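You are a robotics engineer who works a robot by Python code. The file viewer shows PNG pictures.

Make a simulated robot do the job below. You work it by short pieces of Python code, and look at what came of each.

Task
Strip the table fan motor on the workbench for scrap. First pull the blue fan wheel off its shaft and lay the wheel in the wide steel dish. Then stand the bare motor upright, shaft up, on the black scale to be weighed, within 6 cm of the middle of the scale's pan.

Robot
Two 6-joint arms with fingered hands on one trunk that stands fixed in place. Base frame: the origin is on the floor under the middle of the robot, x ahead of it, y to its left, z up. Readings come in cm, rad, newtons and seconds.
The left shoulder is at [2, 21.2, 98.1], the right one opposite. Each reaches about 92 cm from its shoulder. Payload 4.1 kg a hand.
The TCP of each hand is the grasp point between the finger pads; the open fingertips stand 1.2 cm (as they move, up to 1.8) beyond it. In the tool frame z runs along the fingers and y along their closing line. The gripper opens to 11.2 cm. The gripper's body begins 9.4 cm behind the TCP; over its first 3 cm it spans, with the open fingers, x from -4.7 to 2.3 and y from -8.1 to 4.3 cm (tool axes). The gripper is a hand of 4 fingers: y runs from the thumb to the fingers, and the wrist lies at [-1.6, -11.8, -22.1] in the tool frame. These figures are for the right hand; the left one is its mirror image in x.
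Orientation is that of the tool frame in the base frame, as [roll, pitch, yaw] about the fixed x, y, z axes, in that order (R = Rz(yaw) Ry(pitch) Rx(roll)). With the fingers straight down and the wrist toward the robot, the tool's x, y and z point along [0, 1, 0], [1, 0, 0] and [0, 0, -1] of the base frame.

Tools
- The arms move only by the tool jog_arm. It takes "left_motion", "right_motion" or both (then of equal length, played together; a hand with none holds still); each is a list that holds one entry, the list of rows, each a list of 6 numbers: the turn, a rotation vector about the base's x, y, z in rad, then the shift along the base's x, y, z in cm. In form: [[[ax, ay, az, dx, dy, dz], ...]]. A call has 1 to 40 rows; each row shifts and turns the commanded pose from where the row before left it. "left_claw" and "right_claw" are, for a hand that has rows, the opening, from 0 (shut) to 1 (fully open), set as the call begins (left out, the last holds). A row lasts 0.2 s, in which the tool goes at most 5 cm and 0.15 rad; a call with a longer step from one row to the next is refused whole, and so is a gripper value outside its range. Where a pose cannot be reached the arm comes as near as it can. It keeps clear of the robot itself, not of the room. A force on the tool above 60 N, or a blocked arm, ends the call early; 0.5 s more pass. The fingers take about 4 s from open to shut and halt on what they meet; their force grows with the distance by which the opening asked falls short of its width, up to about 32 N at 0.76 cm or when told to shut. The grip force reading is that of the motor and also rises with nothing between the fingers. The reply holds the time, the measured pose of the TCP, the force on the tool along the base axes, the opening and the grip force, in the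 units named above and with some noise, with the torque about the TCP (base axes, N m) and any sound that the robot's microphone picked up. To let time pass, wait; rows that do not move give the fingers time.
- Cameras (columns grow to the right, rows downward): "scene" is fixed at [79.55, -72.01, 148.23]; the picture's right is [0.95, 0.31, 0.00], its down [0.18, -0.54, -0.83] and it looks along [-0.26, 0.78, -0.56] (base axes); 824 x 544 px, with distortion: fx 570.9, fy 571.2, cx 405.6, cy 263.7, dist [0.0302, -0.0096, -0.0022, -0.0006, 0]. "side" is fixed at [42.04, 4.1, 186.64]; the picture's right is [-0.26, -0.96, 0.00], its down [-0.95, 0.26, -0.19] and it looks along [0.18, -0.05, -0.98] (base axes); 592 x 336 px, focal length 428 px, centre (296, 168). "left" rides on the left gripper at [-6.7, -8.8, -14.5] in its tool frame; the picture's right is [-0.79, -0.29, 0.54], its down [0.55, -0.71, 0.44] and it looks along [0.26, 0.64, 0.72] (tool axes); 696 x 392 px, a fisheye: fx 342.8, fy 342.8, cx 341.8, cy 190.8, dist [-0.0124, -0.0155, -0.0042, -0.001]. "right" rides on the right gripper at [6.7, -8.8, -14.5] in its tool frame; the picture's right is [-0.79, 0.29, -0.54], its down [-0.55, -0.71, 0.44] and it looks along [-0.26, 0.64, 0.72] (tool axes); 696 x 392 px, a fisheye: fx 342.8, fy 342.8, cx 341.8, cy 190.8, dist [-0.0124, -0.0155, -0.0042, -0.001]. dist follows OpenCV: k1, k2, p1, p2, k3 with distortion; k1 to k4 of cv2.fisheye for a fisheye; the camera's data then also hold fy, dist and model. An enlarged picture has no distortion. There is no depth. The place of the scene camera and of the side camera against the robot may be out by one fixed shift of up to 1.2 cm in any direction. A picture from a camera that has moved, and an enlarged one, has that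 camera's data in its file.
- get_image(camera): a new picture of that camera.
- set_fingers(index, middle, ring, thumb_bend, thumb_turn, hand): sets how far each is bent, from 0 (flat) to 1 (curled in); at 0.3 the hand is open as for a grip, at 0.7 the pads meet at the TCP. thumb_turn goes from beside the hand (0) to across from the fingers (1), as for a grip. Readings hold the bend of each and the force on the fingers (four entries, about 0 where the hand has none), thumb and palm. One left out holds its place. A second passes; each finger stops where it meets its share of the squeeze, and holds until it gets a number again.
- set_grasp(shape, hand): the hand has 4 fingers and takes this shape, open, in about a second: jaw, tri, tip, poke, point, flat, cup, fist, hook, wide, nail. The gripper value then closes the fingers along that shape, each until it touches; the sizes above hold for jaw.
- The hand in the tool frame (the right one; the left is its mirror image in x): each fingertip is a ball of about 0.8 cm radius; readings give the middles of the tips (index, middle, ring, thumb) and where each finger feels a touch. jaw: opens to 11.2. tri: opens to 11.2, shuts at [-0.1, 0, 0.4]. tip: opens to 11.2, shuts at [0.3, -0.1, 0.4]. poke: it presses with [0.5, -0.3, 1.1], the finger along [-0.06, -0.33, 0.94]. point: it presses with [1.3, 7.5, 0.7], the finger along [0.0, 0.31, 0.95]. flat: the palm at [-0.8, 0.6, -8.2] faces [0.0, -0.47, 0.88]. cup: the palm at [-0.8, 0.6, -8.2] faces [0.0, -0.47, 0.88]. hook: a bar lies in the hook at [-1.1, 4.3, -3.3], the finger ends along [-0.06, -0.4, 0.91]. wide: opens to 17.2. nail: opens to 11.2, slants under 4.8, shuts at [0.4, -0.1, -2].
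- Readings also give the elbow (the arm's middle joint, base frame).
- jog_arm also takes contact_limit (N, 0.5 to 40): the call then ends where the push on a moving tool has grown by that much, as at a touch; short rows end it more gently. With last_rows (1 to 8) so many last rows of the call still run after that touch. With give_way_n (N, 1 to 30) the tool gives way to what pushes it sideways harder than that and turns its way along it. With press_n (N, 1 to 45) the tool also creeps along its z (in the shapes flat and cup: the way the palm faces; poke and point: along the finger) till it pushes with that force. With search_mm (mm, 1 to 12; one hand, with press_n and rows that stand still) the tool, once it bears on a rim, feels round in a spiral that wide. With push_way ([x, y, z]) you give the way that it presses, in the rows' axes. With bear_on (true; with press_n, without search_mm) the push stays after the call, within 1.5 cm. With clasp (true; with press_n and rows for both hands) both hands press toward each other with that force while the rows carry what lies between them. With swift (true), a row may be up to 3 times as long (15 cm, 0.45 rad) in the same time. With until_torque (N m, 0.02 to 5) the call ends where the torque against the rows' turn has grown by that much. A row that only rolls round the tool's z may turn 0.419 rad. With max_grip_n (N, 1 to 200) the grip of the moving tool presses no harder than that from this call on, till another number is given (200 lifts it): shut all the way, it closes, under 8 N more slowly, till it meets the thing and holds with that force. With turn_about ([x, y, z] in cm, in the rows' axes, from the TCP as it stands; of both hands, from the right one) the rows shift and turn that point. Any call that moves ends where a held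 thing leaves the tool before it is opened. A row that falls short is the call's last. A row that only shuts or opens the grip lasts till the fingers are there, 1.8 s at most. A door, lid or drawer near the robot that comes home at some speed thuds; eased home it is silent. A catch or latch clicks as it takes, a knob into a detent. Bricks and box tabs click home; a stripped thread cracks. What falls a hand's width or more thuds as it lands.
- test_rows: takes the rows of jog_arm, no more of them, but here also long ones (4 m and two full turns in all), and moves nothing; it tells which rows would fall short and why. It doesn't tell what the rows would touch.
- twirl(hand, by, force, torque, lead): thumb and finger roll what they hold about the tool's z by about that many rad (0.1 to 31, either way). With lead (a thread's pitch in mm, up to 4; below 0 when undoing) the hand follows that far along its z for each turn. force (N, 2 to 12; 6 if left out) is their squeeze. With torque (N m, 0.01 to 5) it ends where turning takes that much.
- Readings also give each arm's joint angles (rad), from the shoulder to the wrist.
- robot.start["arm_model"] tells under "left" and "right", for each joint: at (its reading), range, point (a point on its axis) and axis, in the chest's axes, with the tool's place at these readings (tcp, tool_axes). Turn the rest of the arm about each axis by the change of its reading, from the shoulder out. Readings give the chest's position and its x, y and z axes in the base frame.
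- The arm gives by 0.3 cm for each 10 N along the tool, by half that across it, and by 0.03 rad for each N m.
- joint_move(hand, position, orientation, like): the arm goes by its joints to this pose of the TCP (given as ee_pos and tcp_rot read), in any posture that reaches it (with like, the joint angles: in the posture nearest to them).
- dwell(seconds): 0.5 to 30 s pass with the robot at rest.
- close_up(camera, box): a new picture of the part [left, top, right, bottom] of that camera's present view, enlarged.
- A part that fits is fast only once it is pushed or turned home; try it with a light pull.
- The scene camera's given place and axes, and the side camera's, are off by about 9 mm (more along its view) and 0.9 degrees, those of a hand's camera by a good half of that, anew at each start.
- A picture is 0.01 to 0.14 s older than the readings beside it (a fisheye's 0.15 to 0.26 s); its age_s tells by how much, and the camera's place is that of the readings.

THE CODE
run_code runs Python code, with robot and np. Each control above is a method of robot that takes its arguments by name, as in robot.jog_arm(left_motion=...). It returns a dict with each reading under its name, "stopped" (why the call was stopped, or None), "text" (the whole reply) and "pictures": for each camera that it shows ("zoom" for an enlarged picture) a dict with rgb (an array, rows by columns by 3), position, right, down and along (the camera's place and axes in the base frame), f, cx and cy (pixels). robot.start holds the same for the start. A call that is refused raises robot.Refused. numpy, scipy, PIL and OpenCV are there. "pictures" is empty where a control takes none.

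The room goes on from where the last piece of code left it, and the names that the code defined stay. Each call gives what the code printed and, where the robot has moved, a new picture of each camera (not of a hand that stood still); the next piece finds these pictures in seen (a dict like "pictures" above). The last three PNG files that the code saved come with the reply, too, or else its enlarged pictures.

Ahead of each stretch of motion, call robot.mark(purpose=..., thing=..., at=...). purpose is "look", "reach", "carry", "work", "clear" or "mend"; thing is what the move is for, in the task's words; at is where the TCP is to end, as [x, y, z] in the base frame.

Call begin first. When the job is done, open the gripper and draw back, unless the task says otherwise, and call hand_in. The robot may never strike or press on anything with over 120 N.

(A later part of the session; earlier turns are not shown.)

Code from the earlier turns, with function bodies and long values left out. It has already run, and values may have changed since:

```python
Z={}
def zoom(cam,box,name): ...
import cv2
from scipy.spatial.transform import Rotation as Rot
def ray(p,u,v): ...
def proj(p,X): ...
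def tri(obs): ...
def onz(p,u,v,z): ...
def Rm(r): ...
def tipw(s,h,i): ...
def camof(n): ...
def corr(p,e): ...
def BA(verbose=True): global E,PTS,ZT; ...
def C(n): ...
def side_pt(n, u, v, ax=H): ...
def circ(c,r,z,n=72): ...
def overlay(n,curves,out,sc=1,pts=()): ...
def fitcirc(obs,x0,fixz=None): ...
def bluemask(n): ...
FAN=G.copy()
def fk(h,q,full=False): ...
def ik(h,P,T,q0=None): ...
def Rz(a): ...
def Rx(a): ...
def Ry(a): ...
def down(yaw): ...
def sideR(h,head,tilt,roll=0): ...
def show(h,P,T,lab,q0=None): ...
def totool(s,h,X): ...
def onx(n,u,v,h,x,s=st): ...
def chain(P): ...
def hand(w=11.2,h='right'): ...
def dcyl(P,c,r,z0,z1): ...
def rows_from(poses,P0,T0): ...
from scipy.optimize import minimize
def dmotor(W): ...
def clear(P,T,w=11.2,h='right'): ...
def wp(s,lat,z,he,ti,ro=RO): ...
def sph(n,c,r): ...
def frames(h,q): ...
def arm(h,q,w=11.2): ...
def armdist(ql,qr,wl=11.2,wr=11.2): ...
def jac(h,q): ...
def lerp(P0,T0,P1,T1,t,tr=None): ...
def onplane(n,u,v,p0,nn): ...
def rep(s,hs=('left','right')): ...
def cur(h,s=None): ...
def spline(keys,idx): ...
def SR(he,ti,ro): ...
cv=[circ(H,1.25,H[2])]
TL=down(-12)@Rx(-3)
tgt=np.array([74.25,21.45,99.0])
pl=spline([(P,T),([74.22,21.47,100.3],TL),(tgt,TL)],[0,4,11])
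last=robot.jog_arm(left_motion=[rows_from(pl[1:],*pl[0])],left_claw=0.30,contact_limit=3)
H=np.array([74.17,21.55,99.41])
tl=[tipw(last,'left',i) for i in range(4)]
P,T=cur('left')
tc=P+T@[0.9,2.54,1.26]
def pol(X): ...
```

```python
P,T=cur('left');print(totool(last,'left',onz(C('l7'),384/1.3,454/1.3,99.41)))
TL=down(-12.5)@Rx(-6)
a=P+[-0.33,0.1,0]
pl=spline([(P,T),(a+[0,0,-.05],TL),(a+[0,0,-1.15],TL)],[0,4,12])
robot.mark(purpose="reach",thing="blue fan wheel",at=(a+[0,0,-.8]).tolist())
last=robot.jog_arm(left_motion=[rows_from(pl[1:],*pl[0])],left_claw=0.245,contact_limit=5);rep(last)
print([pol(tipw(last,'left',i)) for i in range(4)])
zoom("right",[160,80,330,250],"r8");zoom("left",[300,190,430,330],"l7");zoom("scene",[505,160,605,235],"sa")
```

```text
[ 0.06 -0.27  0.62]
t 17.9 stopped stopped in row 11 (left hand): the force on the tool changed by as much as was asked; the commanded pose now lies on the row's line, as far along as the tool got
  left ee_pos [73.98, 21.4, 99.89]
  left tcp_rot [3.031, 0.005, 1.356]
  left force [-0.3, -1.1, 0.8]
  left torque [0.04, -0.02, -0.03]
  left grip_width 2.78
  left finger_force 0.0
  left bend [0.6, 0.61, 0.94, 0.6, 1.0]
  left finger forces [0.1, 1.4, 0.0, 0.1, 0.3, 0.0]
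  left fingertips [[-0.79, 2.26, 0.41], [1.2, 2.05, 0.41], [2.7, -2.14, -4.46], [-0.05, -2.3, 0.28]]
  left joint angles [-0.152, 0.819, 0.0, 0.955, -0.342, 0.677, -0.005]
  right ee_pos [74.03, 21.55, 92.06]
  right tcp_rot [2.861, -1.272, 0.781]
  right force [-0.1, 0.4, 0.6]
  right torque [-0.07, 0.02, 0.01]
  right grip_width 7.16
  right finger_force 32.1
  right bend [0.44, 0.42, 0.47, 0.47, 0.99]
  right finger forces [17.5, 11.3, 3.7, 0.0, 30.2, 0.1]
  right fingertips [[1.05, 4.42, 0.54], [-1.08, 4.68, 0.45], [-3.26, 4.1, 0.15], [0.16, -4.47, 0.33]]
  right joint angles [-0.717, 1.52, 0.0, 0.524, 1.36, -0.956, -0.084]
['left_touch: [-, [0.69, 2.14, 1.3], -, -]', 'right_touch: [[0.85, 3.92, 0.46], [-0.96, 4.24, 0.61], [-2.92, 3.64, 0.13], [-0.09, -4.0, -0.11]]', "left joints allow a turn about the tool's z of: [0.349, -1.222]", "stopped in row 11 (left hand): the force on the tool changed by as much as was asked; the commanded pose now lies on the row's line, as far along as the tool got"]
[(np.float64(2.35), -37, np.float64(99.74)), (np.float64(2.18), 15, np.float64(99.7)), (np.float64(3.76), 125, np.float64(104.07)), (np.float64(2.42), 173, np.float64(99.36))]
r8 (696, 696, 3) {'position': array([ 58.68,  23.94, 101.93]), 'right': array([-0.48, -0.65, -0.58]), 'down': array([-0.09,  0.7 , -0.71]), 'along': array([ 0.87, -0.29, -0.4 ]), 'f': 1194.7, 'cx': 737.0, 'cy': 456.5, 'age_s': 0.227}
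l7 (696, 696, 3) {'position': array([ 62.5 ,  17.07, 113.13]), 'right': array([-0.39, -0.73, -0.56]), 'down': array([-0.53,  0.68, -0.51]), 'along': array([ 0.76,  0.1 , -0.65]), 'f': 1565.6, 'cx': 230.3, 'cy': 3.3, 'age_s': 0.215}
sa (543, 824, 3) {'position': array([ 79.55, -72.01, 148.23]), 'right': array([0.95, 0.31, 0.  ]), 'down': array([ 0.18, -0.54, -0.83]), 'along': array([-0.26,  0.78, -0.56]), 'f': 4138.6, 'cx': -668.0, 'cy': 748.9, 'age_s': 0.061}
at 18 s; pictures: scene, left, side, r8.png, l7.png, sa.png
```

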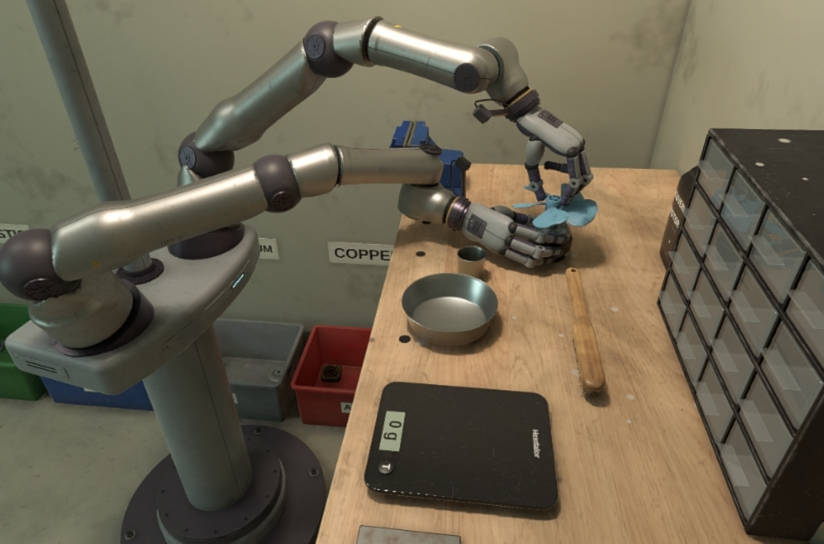

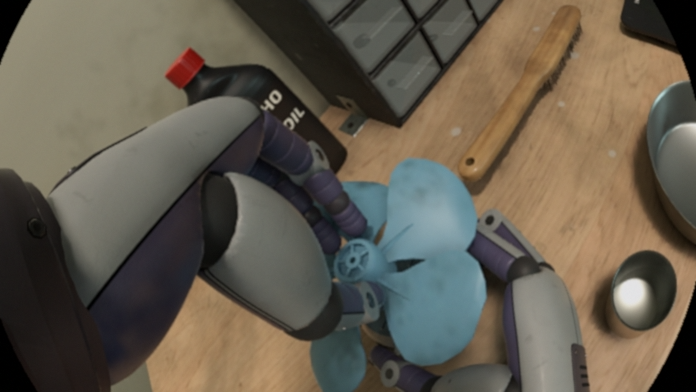

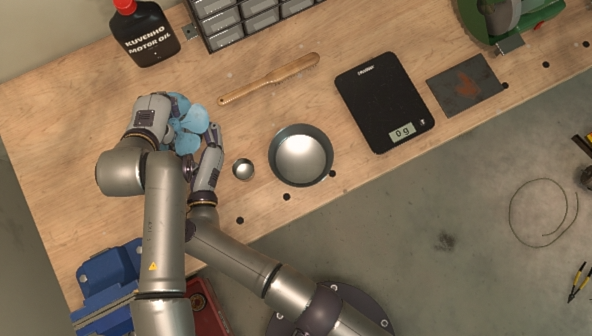

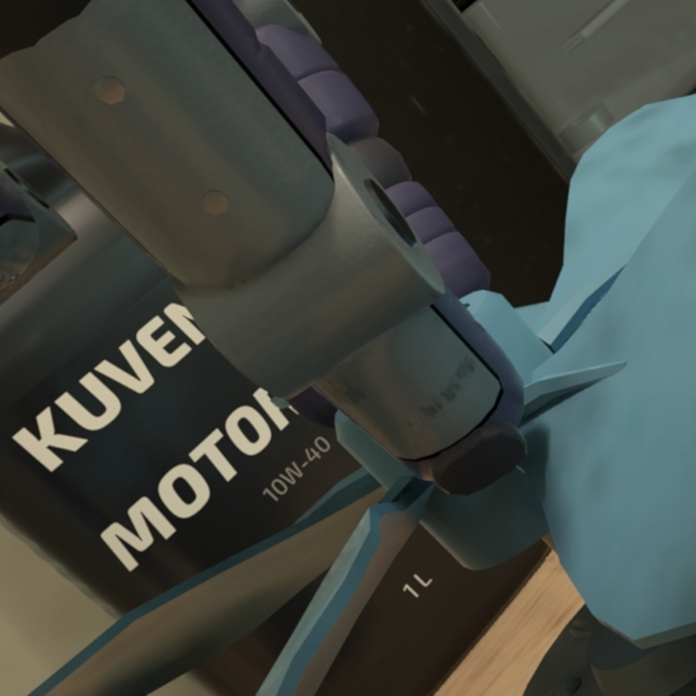

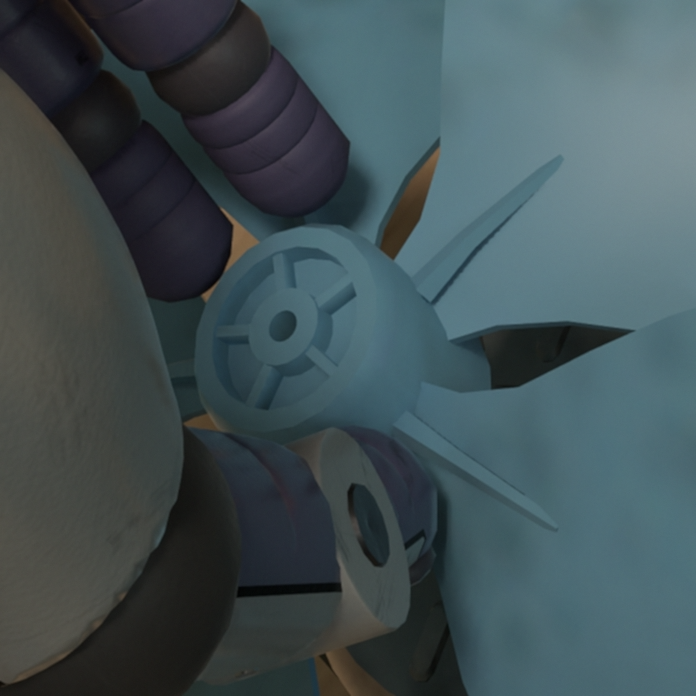

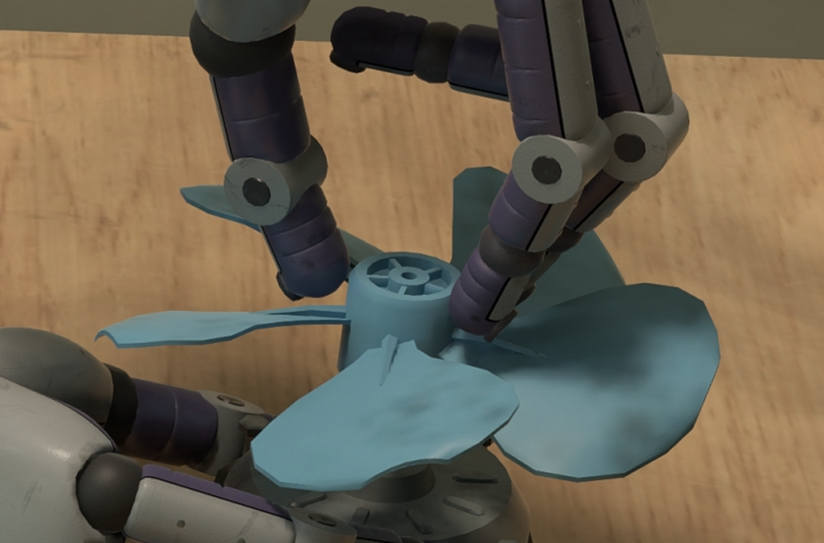

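```python
P,T=cur('left');HL=onz(C('l7'),284,324,99.41);print(HL,totool(last,'left',HL))
HL=(2*HL+H)/3
def pol(X): d=X-HL;return float(round(np.hypot(d[0],d[1]),2)),round(np.degrees(np.arctan2(d[1],d[0]))),float(round(X[2],2))
pts_t=dict(idx=[-.79,2.2,.45],idxnail=[-.79,2.5,1.35],mid=[1.17,2.1,.4],midnail=[1.17,2.2,1.3],th=[0,-2.3,.28],thnail=[0,-2.8,1.15])
def edge(X): d=X-HL;a=np.radians(4);return round(-d[0]*np.sin(a)+d[1]*np.cos(a),2)
print({k:pol(P+T@v) for k,v in pts_t.items()},edge(P+T@pts_t['midnail']))
TL=down(-8.5)@Rx(-6)@Ry(-7);print(TL)
a=P+[0.05,0.17,0]
print({k:pol(a+TL@v) for k,v in pts_t.items()},edge(a+TL@pts_t['midnail']))
print(ik('left',a,TL,last['left_joint angles']),ik('left',a+[0,0,5],TL,last['left_joint angles']))
```

```text
[73.88 21.25 99.41] [-0.17 -0.12  0.47]
{'idx': (2.35, -31, 99.69), 'idxnail': (2.73, -28, 98.83), 'mid': (2.45, 18, 99.72), 'midnail': (2.62, 15, 98.83), 'th': (2.26, 167, 99.36), 'thnail': (2.66, 167, 98.44)} 0.51
[[ 0.16  0.98  0.08]
 [ 0.98 -0.15 -0.14]
 [-0.12  0.1  -0.99]]
{'idx': (2.33, -24, 99.77), 'idxnail': (2.73, -24, 98.91), 'mid': (2.55, 23, 99.57), 'midnail': (2.66, 19, 98.69), 'th': (2.25, 167, 99.37), 'thnail': (2.65, 170, 98.46)} 0.69
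(array([-0.13,  0.83,  0.  ,  0.89, -0.22,  0.72, -0.01]), np.float64(1.9228765216755726e-14)) (array([-0.16,  0.87,  0.  ,  0.63, -0.21,  0.94, -0.03]), np.float64(5.166813464341869e-10))
at 18 s; pictures: none, as the robot has not moved
```

```python
a=P+[-0.03,0.23,0]
pl=spline([(P,T),(a+[0,0,.12],TL),(a+[0,0,-1.2],TL)],[0,3,11])
robot.mark(purpose="reach",thing="blue fan wheel",at=(a+[0,0,-.6]).tolist())
last=robot.jog_arm(left_motion=[rows_from(pl[1:],*pl[0])],contact_limit=6);rep(last)
print([pol(tipw(last,'left',i)) for i in range(4)])
zoom("right",[160,80,330,250],"r8");zoom("left",[300,190,430,330],"l7");zoom("scene",[505,160,605,235],"sa")
```

```text
t 20.5 stopped stopped in row 10 (left hand): the force on the tool changed by as much as was asked; the commanded pose now lies on the row's line, as far along as the tool got
  left ee_pos [73.94, 21.68, 99.5]
  left tcp_rot [3.04, 0.119, 1.404]
  left force [0.1, -1.0, 2.7]
  left torque [0.01, -0.01, 0.04]
  left grip_width 2.72
  left finger_force 0.0
  left bend [0.59, 0.61, 0.94, 0.6, 1.0]
  left finger forces [1.4, 1.5, 0.0, 0.1, 1.0, 0.1]
  left fingertips [[-0.8, 2.18, 0.51], [1.2, 2.05, 0.41], [2.7, -2.14, -4.46], [-0.11, -2.18, 0.3]]
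  left joint angles [-0.122, 0.829, 0.0, 0.902, -0.218, 0.714, -0.016]
  right ee_pos [74.03, 21.55, 92.06]
  right tcp_rot [2.865, -1.274, 0.777]
  right force [1.5, 0.8, 0.8]
  right torque [-0.04, -0.01, 0.01]
  right grip_width 7.15
  right finger_force 31.8
  right bend [0.44, 0.42, 0.47, 0.47, 0.99]
  right finger forces [17.1, 11.4, 4.4, 0.0, 30.5, 0.0]
  right fingertips [[1.05, 4.42, 0.54], [-1.08, 4.68, 0.45], [-3.24, 4.06, -0.04], [0.01, -4.47, 0.32]]
  right joint angles [-0.717, 1.52, 0.0, 0.522, 1.361, -0.956, -0.084]
['left_touch: [[-0.54, 1.61, 0.44], [0.62, 2.49, 0.98], -, [0.69, -2.21, 0.56]]', 'right_touch: [[0.76, 3.94, 0.43], [-0.92, 4.21, 0.57], [-2.91, 3.58, 0.09], [0.02, -4.01, -0.05]]', "left joints allow a turn about the tool's z of: [0.349, -1.047]", "stopped in row 10 (left hand): the force on the tool changed by as much as was asked; the commanded pose now lies on the row's line, as far along as the tool got"]
[(2.19, -23, 99.31), (2.48, 27, 99.16), (4.4, 118, 103.37), (2.23, 167, 99.0)]
r8 (696, 696, 3) {'position': array([ 58.69,  23.93, 101.94]), 'right': array([-0.48, -0.65, -0.58]), 'down': array([-0.09,  0.7 , -0.71]), 'along': array([ 0.87, -0.28, -0.4 ]), 'f': 1194.7, 'cx': 737.0, 'cy': 456.5, 'age_s': 0.228}
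l7 (696, 696, 3) {'position': array([ 63.  ,  18.41, 113.73]), 'right': array([-0.37, -0.8 , -0.47]), 'down': array([-0.57,  0.59, -0.57]), 'along': array([ 0.73,  0.06, -0.68]), 'f': 1565.6, 'cx': 230.3, 'cy': 3.3, 'age_s': 0.216}
sa (543, 824, 3) {'position': array([ 79.55, -72.01, 148.23]), 'right': array([0.95, 0.31, 0.  ]), 'down': array([ 0.18, -0.54, -0.83]), 'along': array([-0.26,  0.78, -0.56]), 'f': 4138.6, 'cx': -668.0, 'cy': 748.9, 'age_s': 0.062}
at 20 s; pictures: scene, left, side, r8.png, l7.png, sa.png
```

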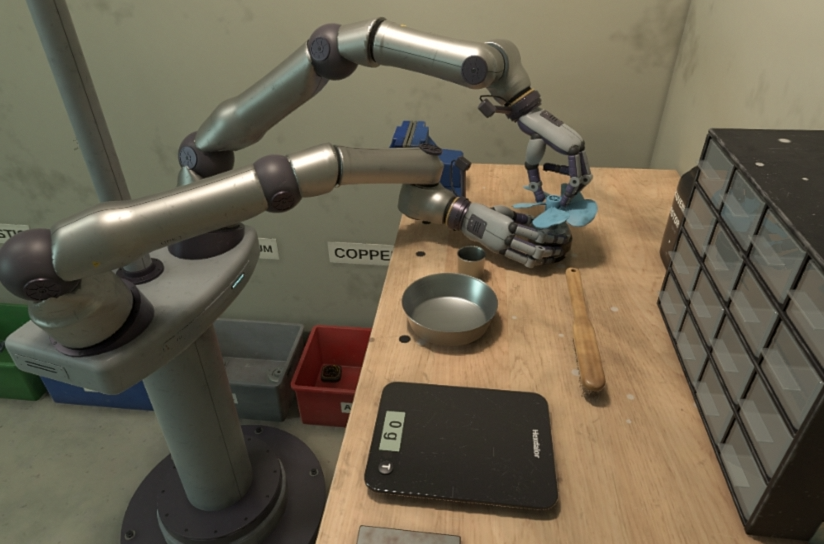

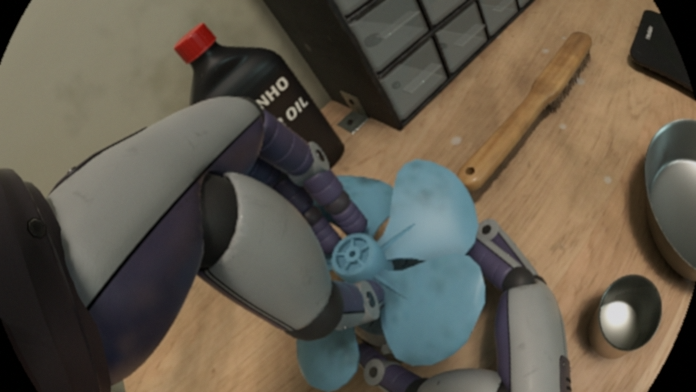

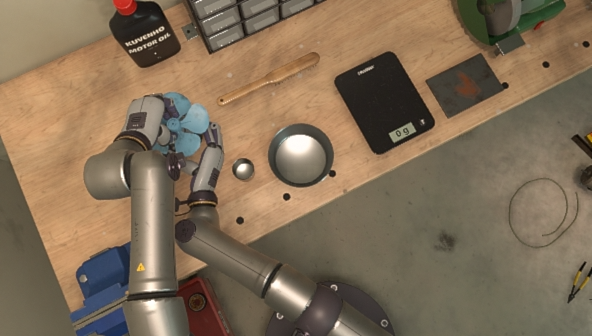

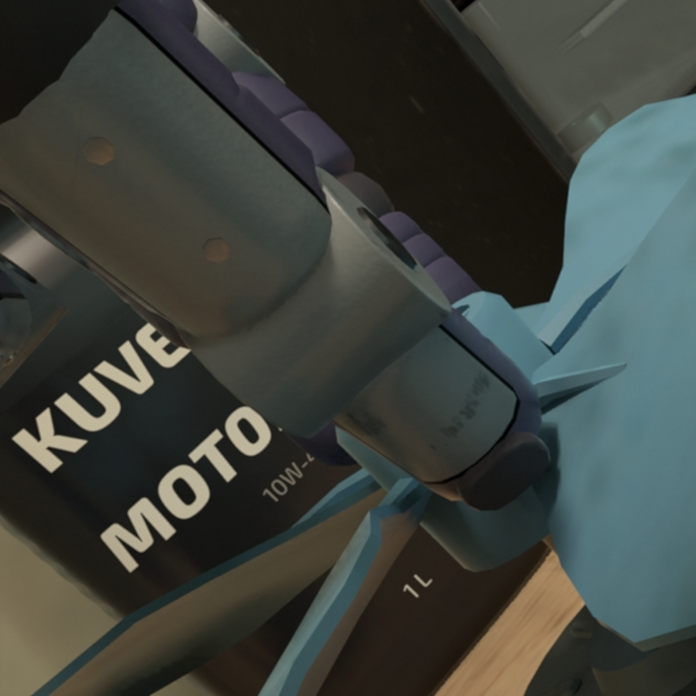

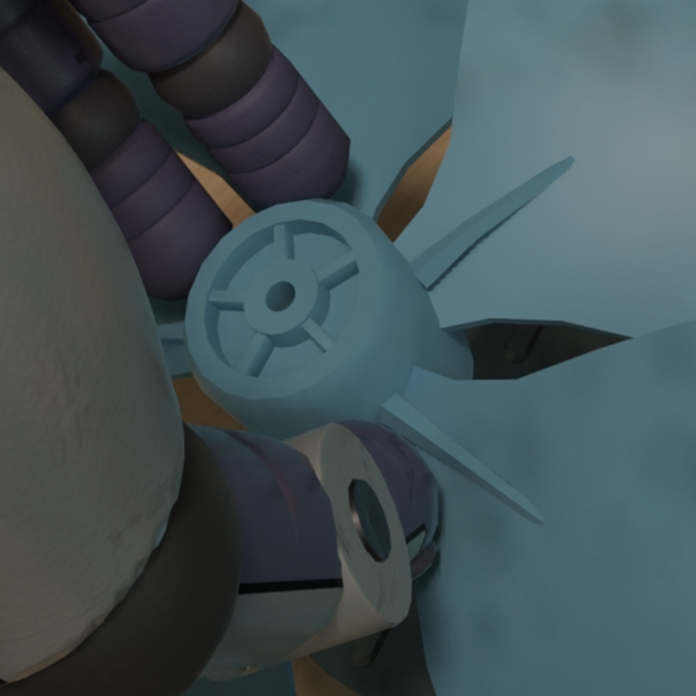

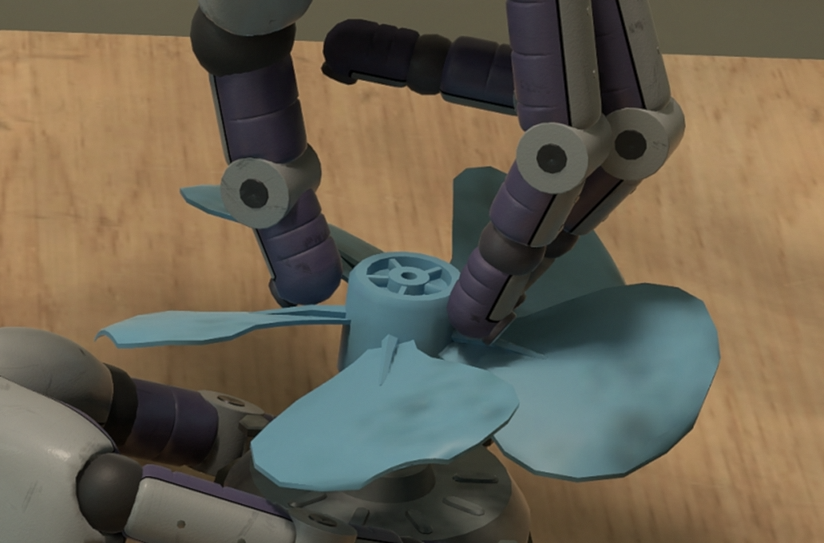

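```python
robot.mark(purpose="reach",thing="blue fan wheel",at=[74.0,21.65,99.3])
last=robot.jog_arm(left_motion=[[[0,0,0,0.02,0,-0.08]]*3+[[0]*6]*4],left_claw=0.0);rep(last)
print([pol(tipw(last,'left',i)) for i in range(4)])
zoom("right",[160,80,330,250],"r8");zoom("left",[300,190,430,330],"l7");zoom("scene",[505,160,605,235],"sa")
```

```text
t 23.6 stopped None
  left ee_pos [73.74, 21.6, 99.53]
  left tcp_rot [3.046, 0.123, 1.402]
  left force [-7.5, -0.5, 7.8]
  left torque [0.0, 0.15, -0.05]
  left grip_width 1.7
  left finger_force 31.6
  left bend [0.6, 0.63, 1.0, 0.68, 1.0]
  left finger forces [15.8, 13.4, 0.0, 0.0, 40.3, 0.1]
  left fingertips [[-0.72, 2.27, 0.36], [1.14, 1.86, 0.34], [2.75, -2.41, -6.15], [-0.13, -1.46, 0.35]]
  left joint angles [-0.12, 0.831, 0.0, 0.894, -0.211, 0.726, -0.023]
  right ee_pos [74.05, 21.55, 92.08]
  right tcp_rot [2.865, -1.274, 0.777]
  right force [2.4, 0.4, 0.2]
  right torque [0.01, 0.01, 0.01]
  right grip_width 7.13
  right finger_force 32.5
  right bend [0.44, 0.42, 0.47, 0.47, 0.99]
  right finger forces [17.6, 11.4, 4.5, 0.0, 30.4, 0.1]
  right fingertips [[1.05, 4.42, 0.54], [-1.08, 4.68, 0.45], [-3.24, 4.06, -0.04], [0.09, -4.52, 0.31]]
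  right joint angles [-0.716, 1.52, 0.0, 0.52, 1.363, -0.953, -0.086]
['left_mean force: [-8.06, 0.36, 8.14]', 'left_touch: [[-0.58, 1.8, 0.51], [0.78, 1.42, 0.39], -, [-0.04, -1.13, 0.65]]', 'right_mean force: [2.51, 0.45, -0.19]', 'right_touch: [[0.85, 4.0, 0.44], [-1.01, 4.14, 0.57], [-2.88, 3.61, -0.06], [-0.06, -4.0, -0.12]]', "left joints allow a turn about the tool's z of: [0.349, -1.047]"]
[(2.09, -24, 99.48), (2.08, 30, 99.23), (4.9, 122, 105.04), (1.7, 170, 99.06)]
r8 (696, 696, 3) {'position': array([ 58.71,  23.9 , 101.97]), 'right': array([-0.48, -0.65, -0.59]), 'down': array([-0.09,  0.7 , -0.71]), 'along': array([ 0.87, -0.28, -0.4 ]), 'f': 1194.7, 'cx': 737.0, 'cy': 456.5, 'age_s': 0.213}
l7 (696, 696, 3) {'position': array([ 62.97,  18.57, 113.86]), 'right': array([-0.37, -0.8 , -0.46]), 'down': array([-0.57,  0.59, -0.57]), 'along': array([ 0.73,  0.05, -0.68]), 'f': 1565.6, 'cx': 230.3, 'cy': 3.3, 'age_s': 0.2}
sa (543, 824, 3) {'position': array([ 79.55, -72.01, 148.23]), 'right': array([0.95, 0.31, 0.  ]), 'down': array([ 0.18, -0.54, -0.83]), 'along': array([-0.26,  0.78, -0.56]), 'f': 4138.6, 'cx': -668.0, 'cy': 748.9, 'age_s': 0.08}
at 24 s; pictures: scene, left, side, r8.png, l7.png, sa.png
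```

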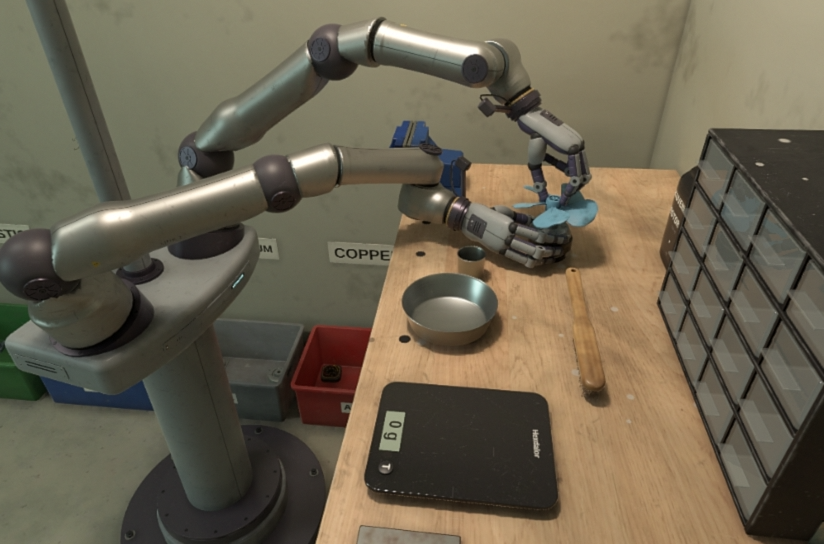

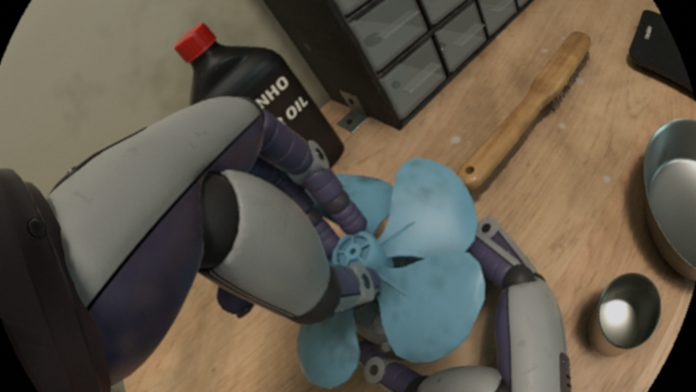

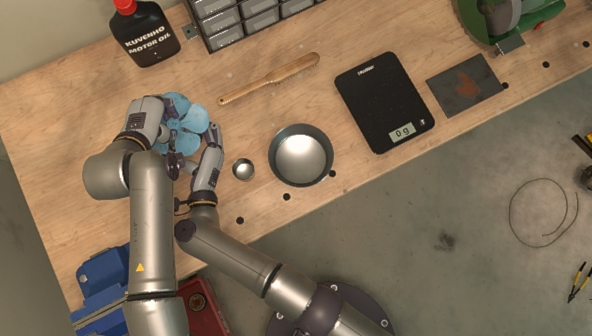

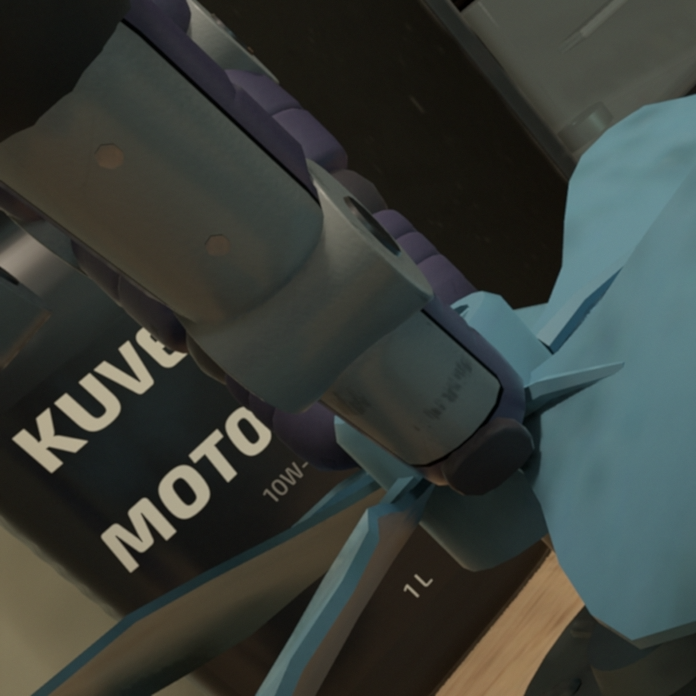

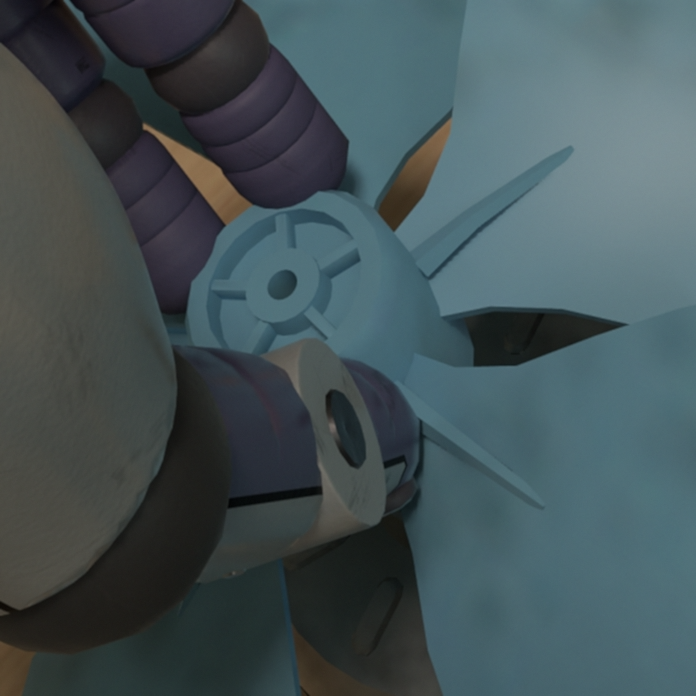

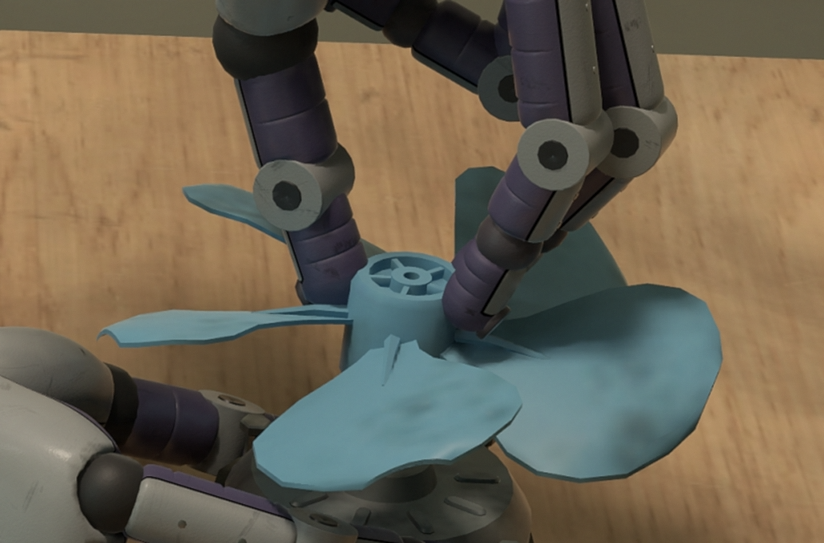

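```python
stG=last
robot.mark(purpose="work",thing="blue fan wheel: pull it off its shaft",at=[73.7,21.6,104.5])
L=[[0,0,0,-0.1,0,0.2]]*3+[[0,0,0,0,0,0.2]]*8
R=[[0,0,0,0,0,-0.03]]*11
last=robot.jog_arm(left_motion=[L],right_motion=[R]);rep(last)
print([pol(tipw(last,'left',i)) for i in range(4)])
zoom("right",[140,60,360,280],"r8");zoom("left",[300,190,430,330],"l7");zoom("scene",[495,155,615,270],"sa")
```

```text
t 26.1 stopped None
  left ee_pos [73.67, 21.64, 101.47]
  left tcp_rot [3.039, 0.119, 1.404]
  left force [0.2, 0.3, -1.2]
  left torque [0.01, 0.02, -0.02]
  left grip_width 1.61
  left finger_force 23.1
  left bend [0.6, 0.62, 1.0, 0.68, 1.0]
  left finger forces [10.3, 12.5, 0.0, 0.0, 24.4, 0.0]
  left fingertips [[-0.72, 2.27, 0.36], [1.14, 1.86, 0.34], [2.71, -2.47, -6.25], [0.07, -1.44, 0.42]]
  left joint angles [-0.133, 0.824, 0.0, 0.85, -0.213, 0.773, -0.021]
  right ee_pos [74.02, 21.57, 92.03]
  right tcp_rot [2.857, -1.277, 0.788]
  right force [0.3, 1.9, 5.1]
  right torque [-0.1, -0.01, 0.0]
  right grip_width 7.12
  right finger_force 31.8
  right bend [0.44, 0.42, 0.47, 0.47, 0.99]
  right finger forces [17.9, 11.2, 3.8, 0.0, 30.9, 0.1]
  right fingertips [[1.05, 4.42, 0.54], [-1.08, 4.68, 0.45], [-3.21, 4.05, -0.04], [0.09, -4.52, 0.31]]
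  right joint angles [-0.717, 1.52, 0.0, 0.527, 1.353, -0.956, -0.075]
['left_touch: [[-0.6, 1.85, 0.62], [0.67, 1.63, 0.36], -, [0.2, -0.94, 0.54]]', 'right_touch: [[0.8, 4.0, 0.4], [-1.0, 4.18, 0.6], [-2.9, 3.55, -0.02], [0.08, -3.98, -0.16]]', "left joints allow a turn about the tool's z of: [0.349, -1.047]", "right joints allow a turn about the tool's z of: [0.698, -3.84]", 'heard: pop']
[(2.01, -24, 101.43), (2.04, 32, 101.19), (5.01, 124, 107.07), (1.76, 163, 100.9)]
r8 (696, 696, 3) {'position': array([ 58.7 ,  24.04, 101.65]), 'right': array([-0.48, -0.65, -0.59]), 'down': array([-0.09,  0.7 , -0.71]), 'along': array([ 0.87, -0.29, -0.4 ]), 'f': 897.4, 'cx': 645.8, 'cy': 419.6, 'age_s': 0.214}
l7 (696, 696, 3) {'position': array([ 62.73,  18.46, 115.59]), 'right': array([-0.37, -0.8 , -0.47]), 'down': array([-0.57,  0.59, -0.57]), 'along': array([ 0.73,  0.06, -0.68]), 'f': 1565.6, 'cx': 230.3, 'cy': 3.3, 'age_s': 0.201}
sa (543, 824, 3) {'position': array([ 79.55, -72.01, 148.23]), 'right': array([0.95, 0.31, 0.  ]), 'down': array([ 0.18, -0.54, -0.83]), 'along': array([-0.26,  0.78, -0.56]), 'f': 2702.6, 'cx': -293.3, 'cy': 512.4, 'age_s': 0.114}
at 26 s; pictures: scene, left, side, r8.png, l7.png, sa.png
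```

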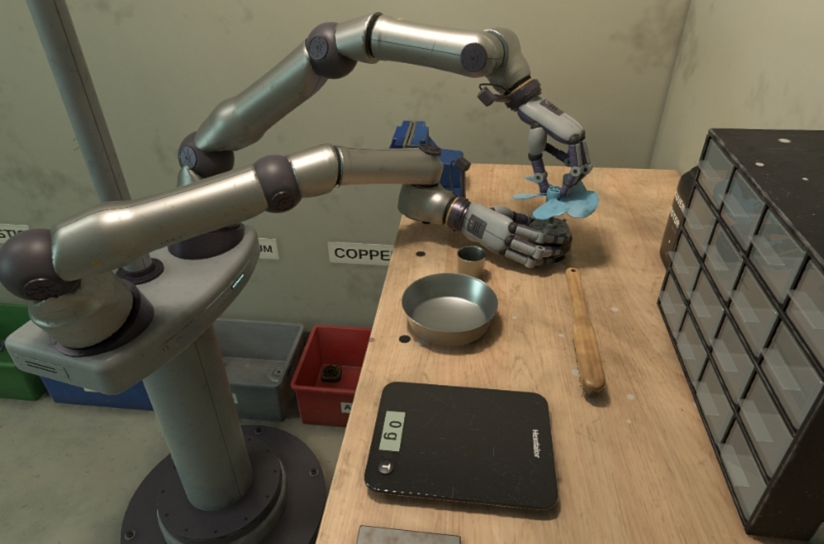

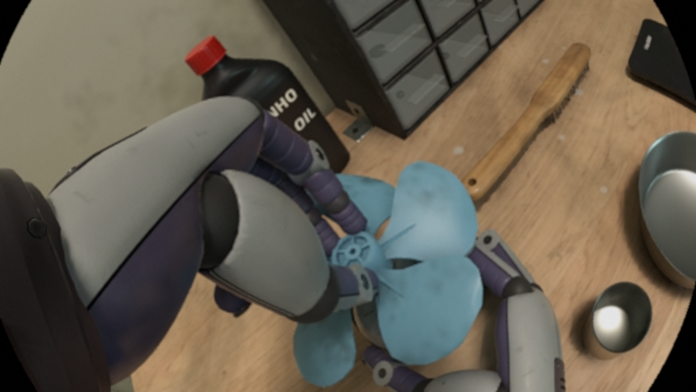

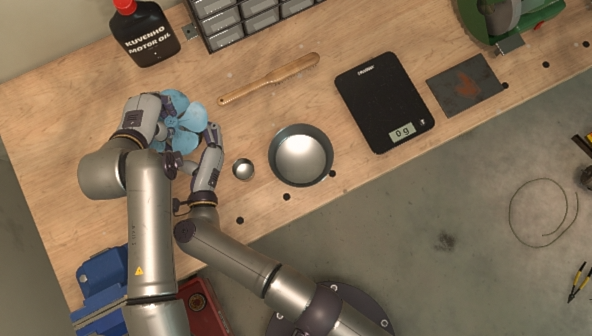

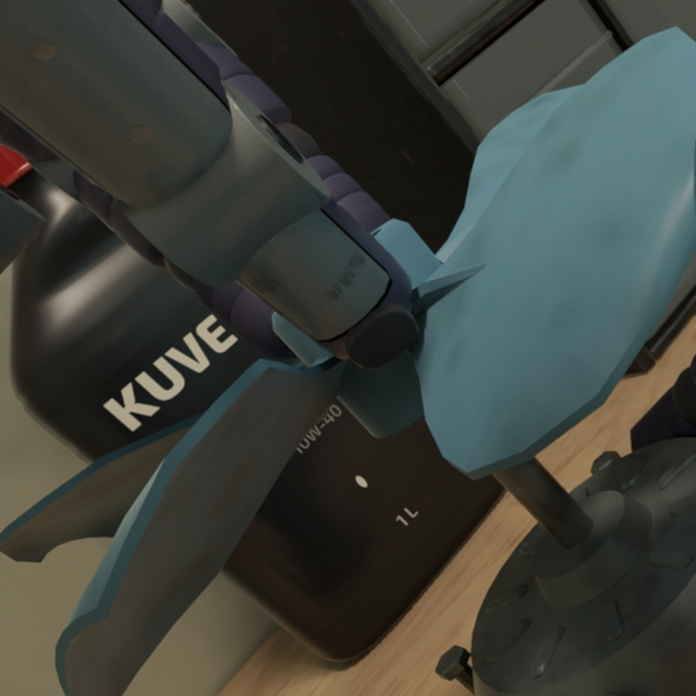

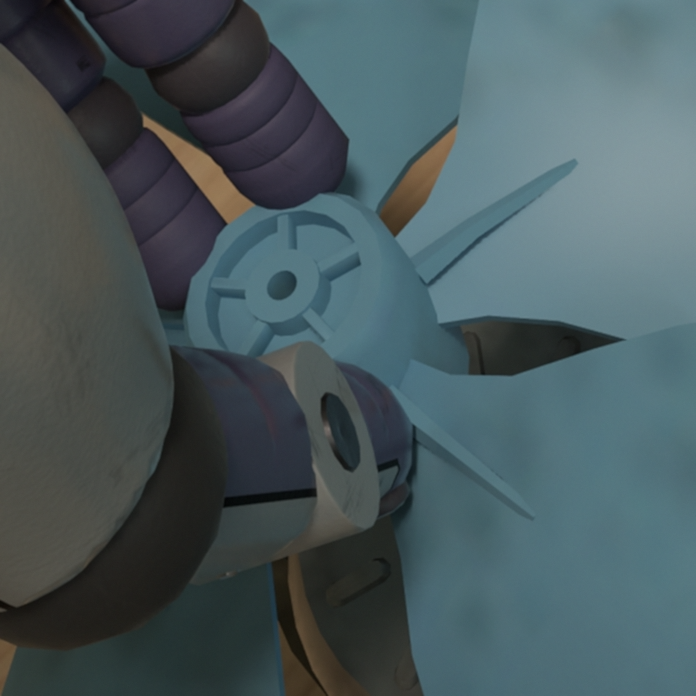

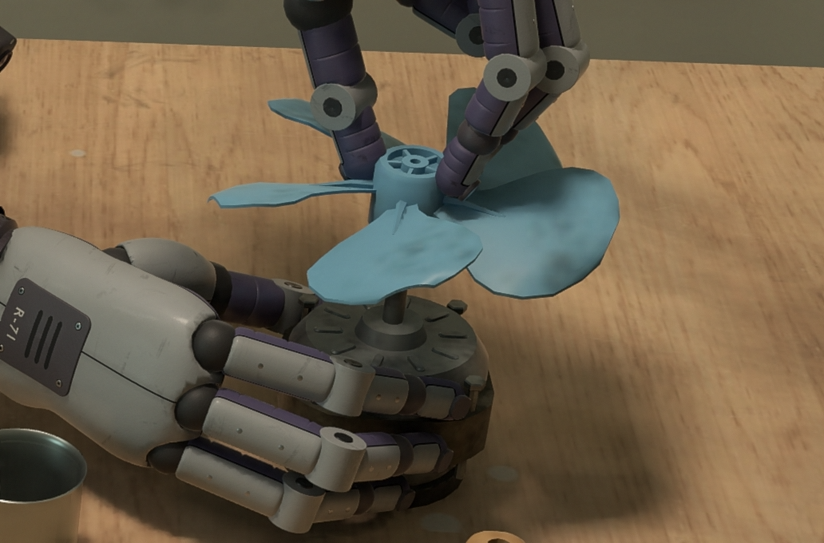

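```python
stH=last
zoom("scene",[392,262,508,352],"sd");zoom("side",[262,118,340,194],"td");zoom("right",[545,0,696,110],"rd")
def Cc(n): return C(n)
print('dish',fitcirc([('s2',[(293.5,133),(474,138),(385,80.5),(385,191)]),('t2',[(155,243),(294,243),(225,175),(225,309)]),('r3',[(250,385),(543,430),(380,285.5),(415,543)])],[62,-3,92,8]))
D=[62.15,-3.42]
cv=[circ(D,7.45,92.1),circ(D,5.9,88.2)]
overlay('sd',cv,'o1.png',1.3);overlay('td',cv,'o2.png',2);overlay('r3',cv,'o3.png',1.3)
```

```text
sd (543, 824, 3) {'position': array([ 79.55, -72.01, 148.23]), 'right': array([0.95, 0.31, 0.  ]), 'down': array([ 0.18, -0.54, -0.83]), 'along': array([-0.26,  0.78, -0.56]), 'f': 3445.1, 'cx': 144.2, 'cy': 10.4, 'age_s': 0.114}
td (336, 592, 3) {'position': array([ 42.04,   4.1 , 186.64]), 'right': array([-0.26, -0.96,  0.  ]), 'down': array([-0.95,  0.26, -0.19]), 'along': array([ 0.18, -0.05, -0.98]), 'f': 1891.6, 'cx': 273.9, 'cy': 221.1, 'age_s': 0.063}
rd (696, 696, 3) {'position': array([ 58.7 ,  24.04, 101.65]), 'right': array([-0.48, -0.65, -0.59]), 'down': array([-0.09,  0.7 , -0.71]), 'along': array([ 0.87, -0.29, -0.4 ]), 'f': 372.7, 'cx': -103.4, 'cy': 799.1, 'age_s': 0.214}
dish (array([62.04, -3.42, 92.12,  7.45]), array([ 0.01,  0.04,  0.  , -0.03,  0.03,  0.05, -0.02, -0.09,  0.04, -0.02, -0.03,  0.03]))
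at 26 s; pictures: o1.png, o2.png, o3.png
```

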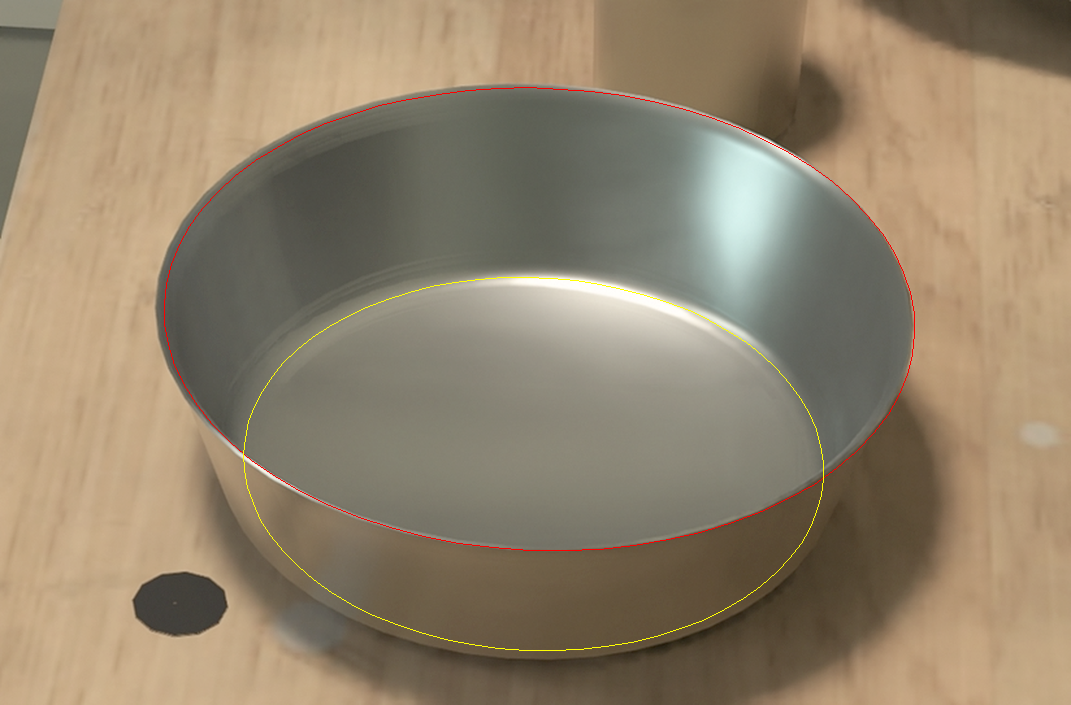

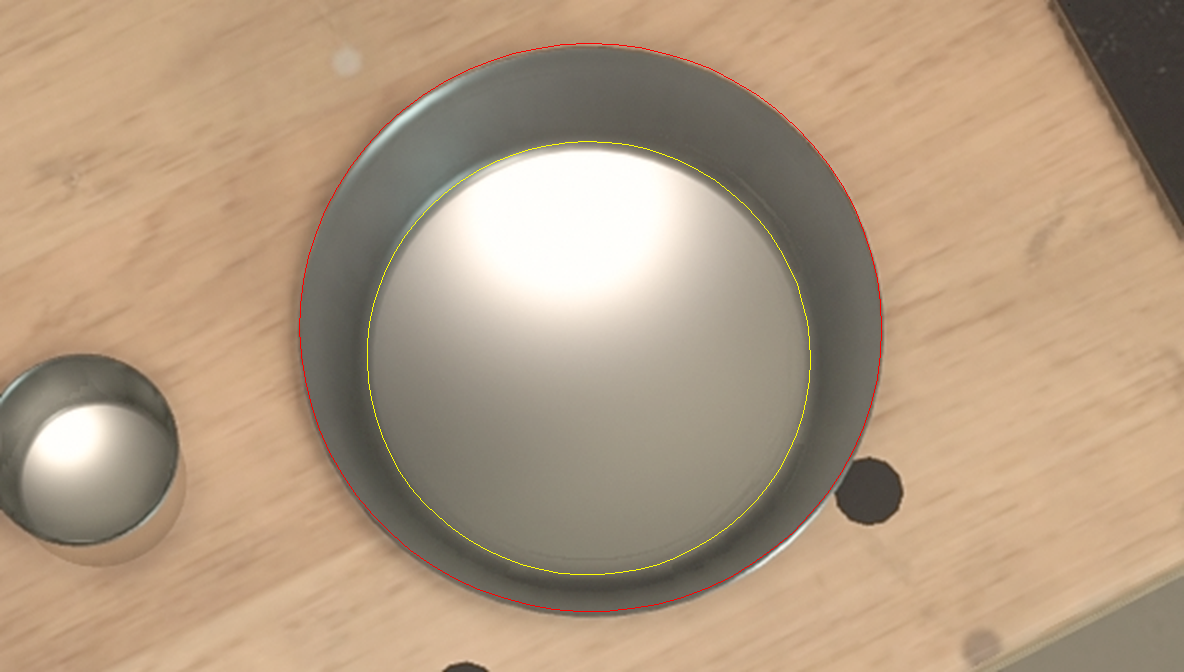

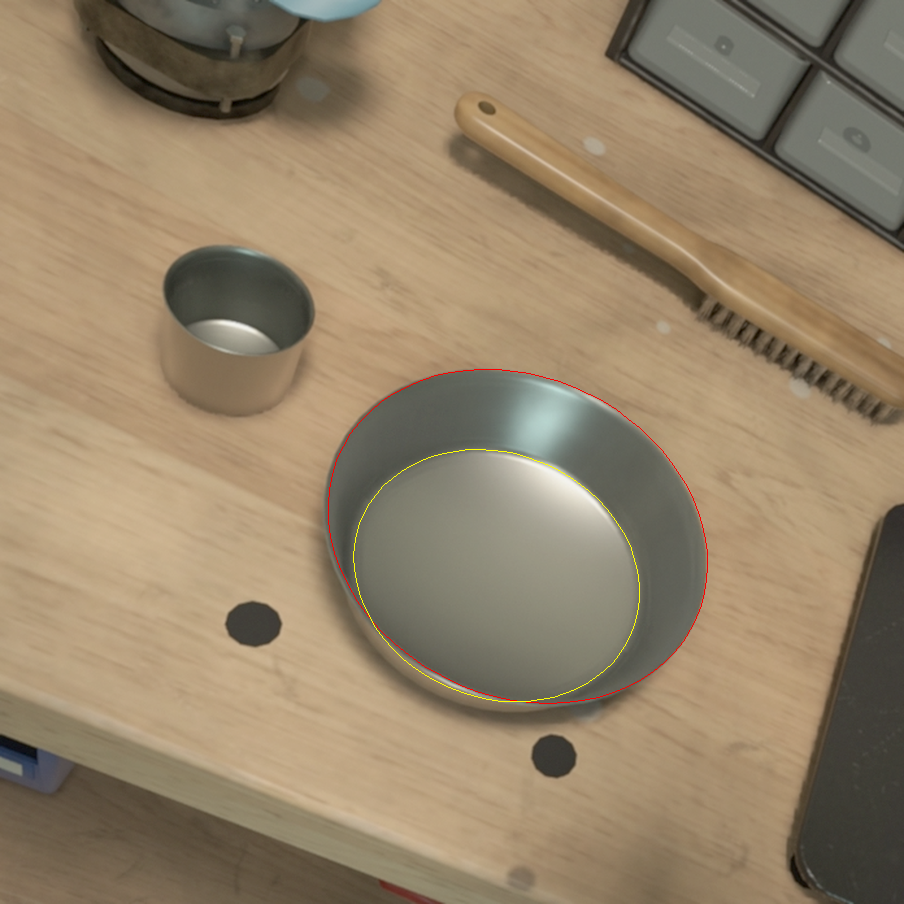

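```python
from collections import defaultdict
cols=defaultdict(list)
for x,y,z in FAN:
    if np.hypot(x,y)>1.65: cols[(round(x,1),round(y,1))].append(z)
MID=np.array([[k[0],k[1],np.mean(v)-98.25] for k,v in cols.items()]);MID[:,:2]*=7.42/7.5
OUT=MID[np.hypot(MID[:,0],MID[:,1])>4.5]
def floorz(r): return np.where(r<6.0,88.1,np.where(r<7.35,88.1+(r-6.0)/1.35*4.02,np.where(r<7.55,92.12,80)))
def rest(R,dx,dy):
    W=OUT@R.T;return (floorz(np.hypot(W[:,0]+dx,W[:,1]+dy))-W[:,2]).max()
def tiltR(t,az): # lowers the side at azimuth az
    return Rot.from_rotvec(np.radians(t)*np.array([-np.sin(np.radians(az)),np.cos(np.radians(az)),0])).as_matrix()
gg=np.arange(-1.5,1.51,0.1)
for t in [0,4,8,12,16,20,24,28]:
    row=[]
    for az in range(0,72,12):
        R=tiltR(t,az);b=min((rest(R,a,c),a,c) for a in gg for c in gg);row.append('%.2f(%.1f,%.1f)'%b)
    print(t,*row)
```

```text
0 92.25(0.0,0.0) 92.25(0.0,0.0) 92.25(0.0,0.0) 92.25(0.0,0.0) 92.25(0.0,0.0) 92.25(0.0,0.0)
4 92.21(-0.1,0.0) 92.24(-0.1,0.0) 92.29(-0.1,-0.1) 92.26(-0.1,-0.1) 92.31(-0.1,-0.1) 92.31(0.0,-0.1)
8 92.27(-0.3,0.0) 92.33(-0.3,-0.1) 92.26(-0.2,-0.1) 92.25(-0.2,-0.2) 92.21(-0.2,-0.2) 92.27(-0.1,-0.2)
12 92.21(-0.4,0.0) 92.24(-0.4,-0.1) 92.21(-0.4,-0.2) 92.11(-0.4,-0.4) 92.19(-0.3,-0.3) 92.26(-0.2,-0.4)
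16 92.24(-0.5,0.0) 92.25(-0.5,-0.1) 92.03(-0.6,-0.4) 91.90(-0.8,-0.8) 92.05(-0.6,-0.7) 92.19(-0.3,-0.5)
20 92.29(-0.6,0.0) 92.07(-0.6,-0.2) 91.82(-0.9,-0.7) 91.94(-0.9,-0.9) 92.12(-0.6,-0.7) 92.22(-0.5,-0.8)
24 92.30(-1.0,0.1) 91.91(-0.7,-0.3) 91.84(-1.3,-1.1) 92.04(-0.9,-0.8) 92.19(-0.6,-0.7) 92.31(-0.5,-0.8)
28 92.31(-0.9,0.0) 92.03(-1.5,-1.3) 92.22(-1.5,-1.3) 92.30(-1.4,-1.3) 92.27(-0.6,-0.7) 92.38(-0.7,-1.1)
at 26 s; pictures: none, as the robot has not moved
```

```python
best=[]
for t in [14,16,18,20]:
    for az in range(310,332,3):
        R=tiltR(t,az);s=minimize(lambda x:rest(R,*x),-1.1*np.array([np.cos(np.radians(az+10)),np.sin(np.radians(az+10))]),method='Nelder-Mead',options=dict(xatol=.01,fatol=.005,initial_simplex=-1.1*np.array([np.cos(np.radians(az+10)),np.sin(np.radians(az+10))])+np.array([[0,0],[.3,0],[0,.3]])))
        best.append((round(s.fun,2),t,az,s.x.round(2).tolist()))
for b in sorted(best)[:8]: print(b)
# fit the wheel's present tilt from silhouettes
def sil_cost(x,names):
    R=Rot.from_rotvec(np.radians(x[3:])).as_matrix();W=MID[::3]@R.T+x[:3];c=0
    for n in names:
        uv=proj(CC[n],W);ok=(uv[:,0]>0)&(uv[:,1]>0)&(uv[:,0]<DT[n].shape[1]-1)&(uv[:,1]<DT[n].shape[0]-1)
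        c+=np.minimum(map_coordinates(DT[n],uv[ok][:,::-1].T,order=1),15).mean()
    return c
from scipy.ndimage import map_coordinates
def woodDT(n):
    a=np.asarray(Z[n]['rgb']).astype(int);m=((a[...,0]-a[...,2])>30).astype(np.uint8);return cv2.distanceTransform(m,cv2.DIST_L2,3)
zoom("left",[280,140,500,392],"l8");zoom("side",[125,80,225,170],"t8")
names=['sa','l8','t8'];DT={n:woodDT(n) for n in names};CC={n:C(n) for n in names}
x0=np.array([73.95,21.5,100.1,0,0,0.]);s=minimize(sil_cost,x0,args=(names,),method='Nelder-Mead',options=dict(maxfev=1200,initial_simplex=[x0]+[x0+d for d in np.diag([.3,.3,.3,2,2,2])]));print(s.x,s.fun)
FANX=s.x
```

```text
(np.float64(91.77), 20, 316, [-1.18, 0.71])
(np.float64(91.78), 20, 313, [-1.04, 0.67])
(np.float64(91.8), 18, 319, [-1.13, 0.65])
(np.float64(91.81), 20, 319, [-1.17, 0.68])
(np.float64(91.82), 18, 316, [-0.9, 0.56])
(np.float64(91.82), 18, 322, [-1.16, 0.65])
(np.float64(91.84), 20, 310, [-0.89, 0.59])
(np.float64(91.86), 16, 322, [-0.87, 0.5])
l8 (696, 696, 3) {'position': array([ 62.73,  18.46, 115.59]), 'right': array([-0.37, -0.8 , -0.47]), 'down': array([-0.57,  0.59, -0.57]), 'along': array([ 0.73,  0.06, -0.68]), 'f': 770.1, 'cx': 203.7, 'cy': 124.4, 'age_s': 0.201}
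t8 (336, 592, 3) {'position': array([ 42.04,   4.1 , 186.64]), 'right': array([-0.26, -0.96,  0.  ]), 'down': array([-0.95,  0.26, -0.19]), 'along': array([ 0.18, -0.05, -0.98]), 'f': 1597.4, 'cx': 747.7, 'cy': 328.5, 'age_s': 0.063}
[74.17 21.4  99.85  1.87 -0.51 -2.  ] 0.00925592239946127
at 26 s; pictures: l8.png, t8.png
```

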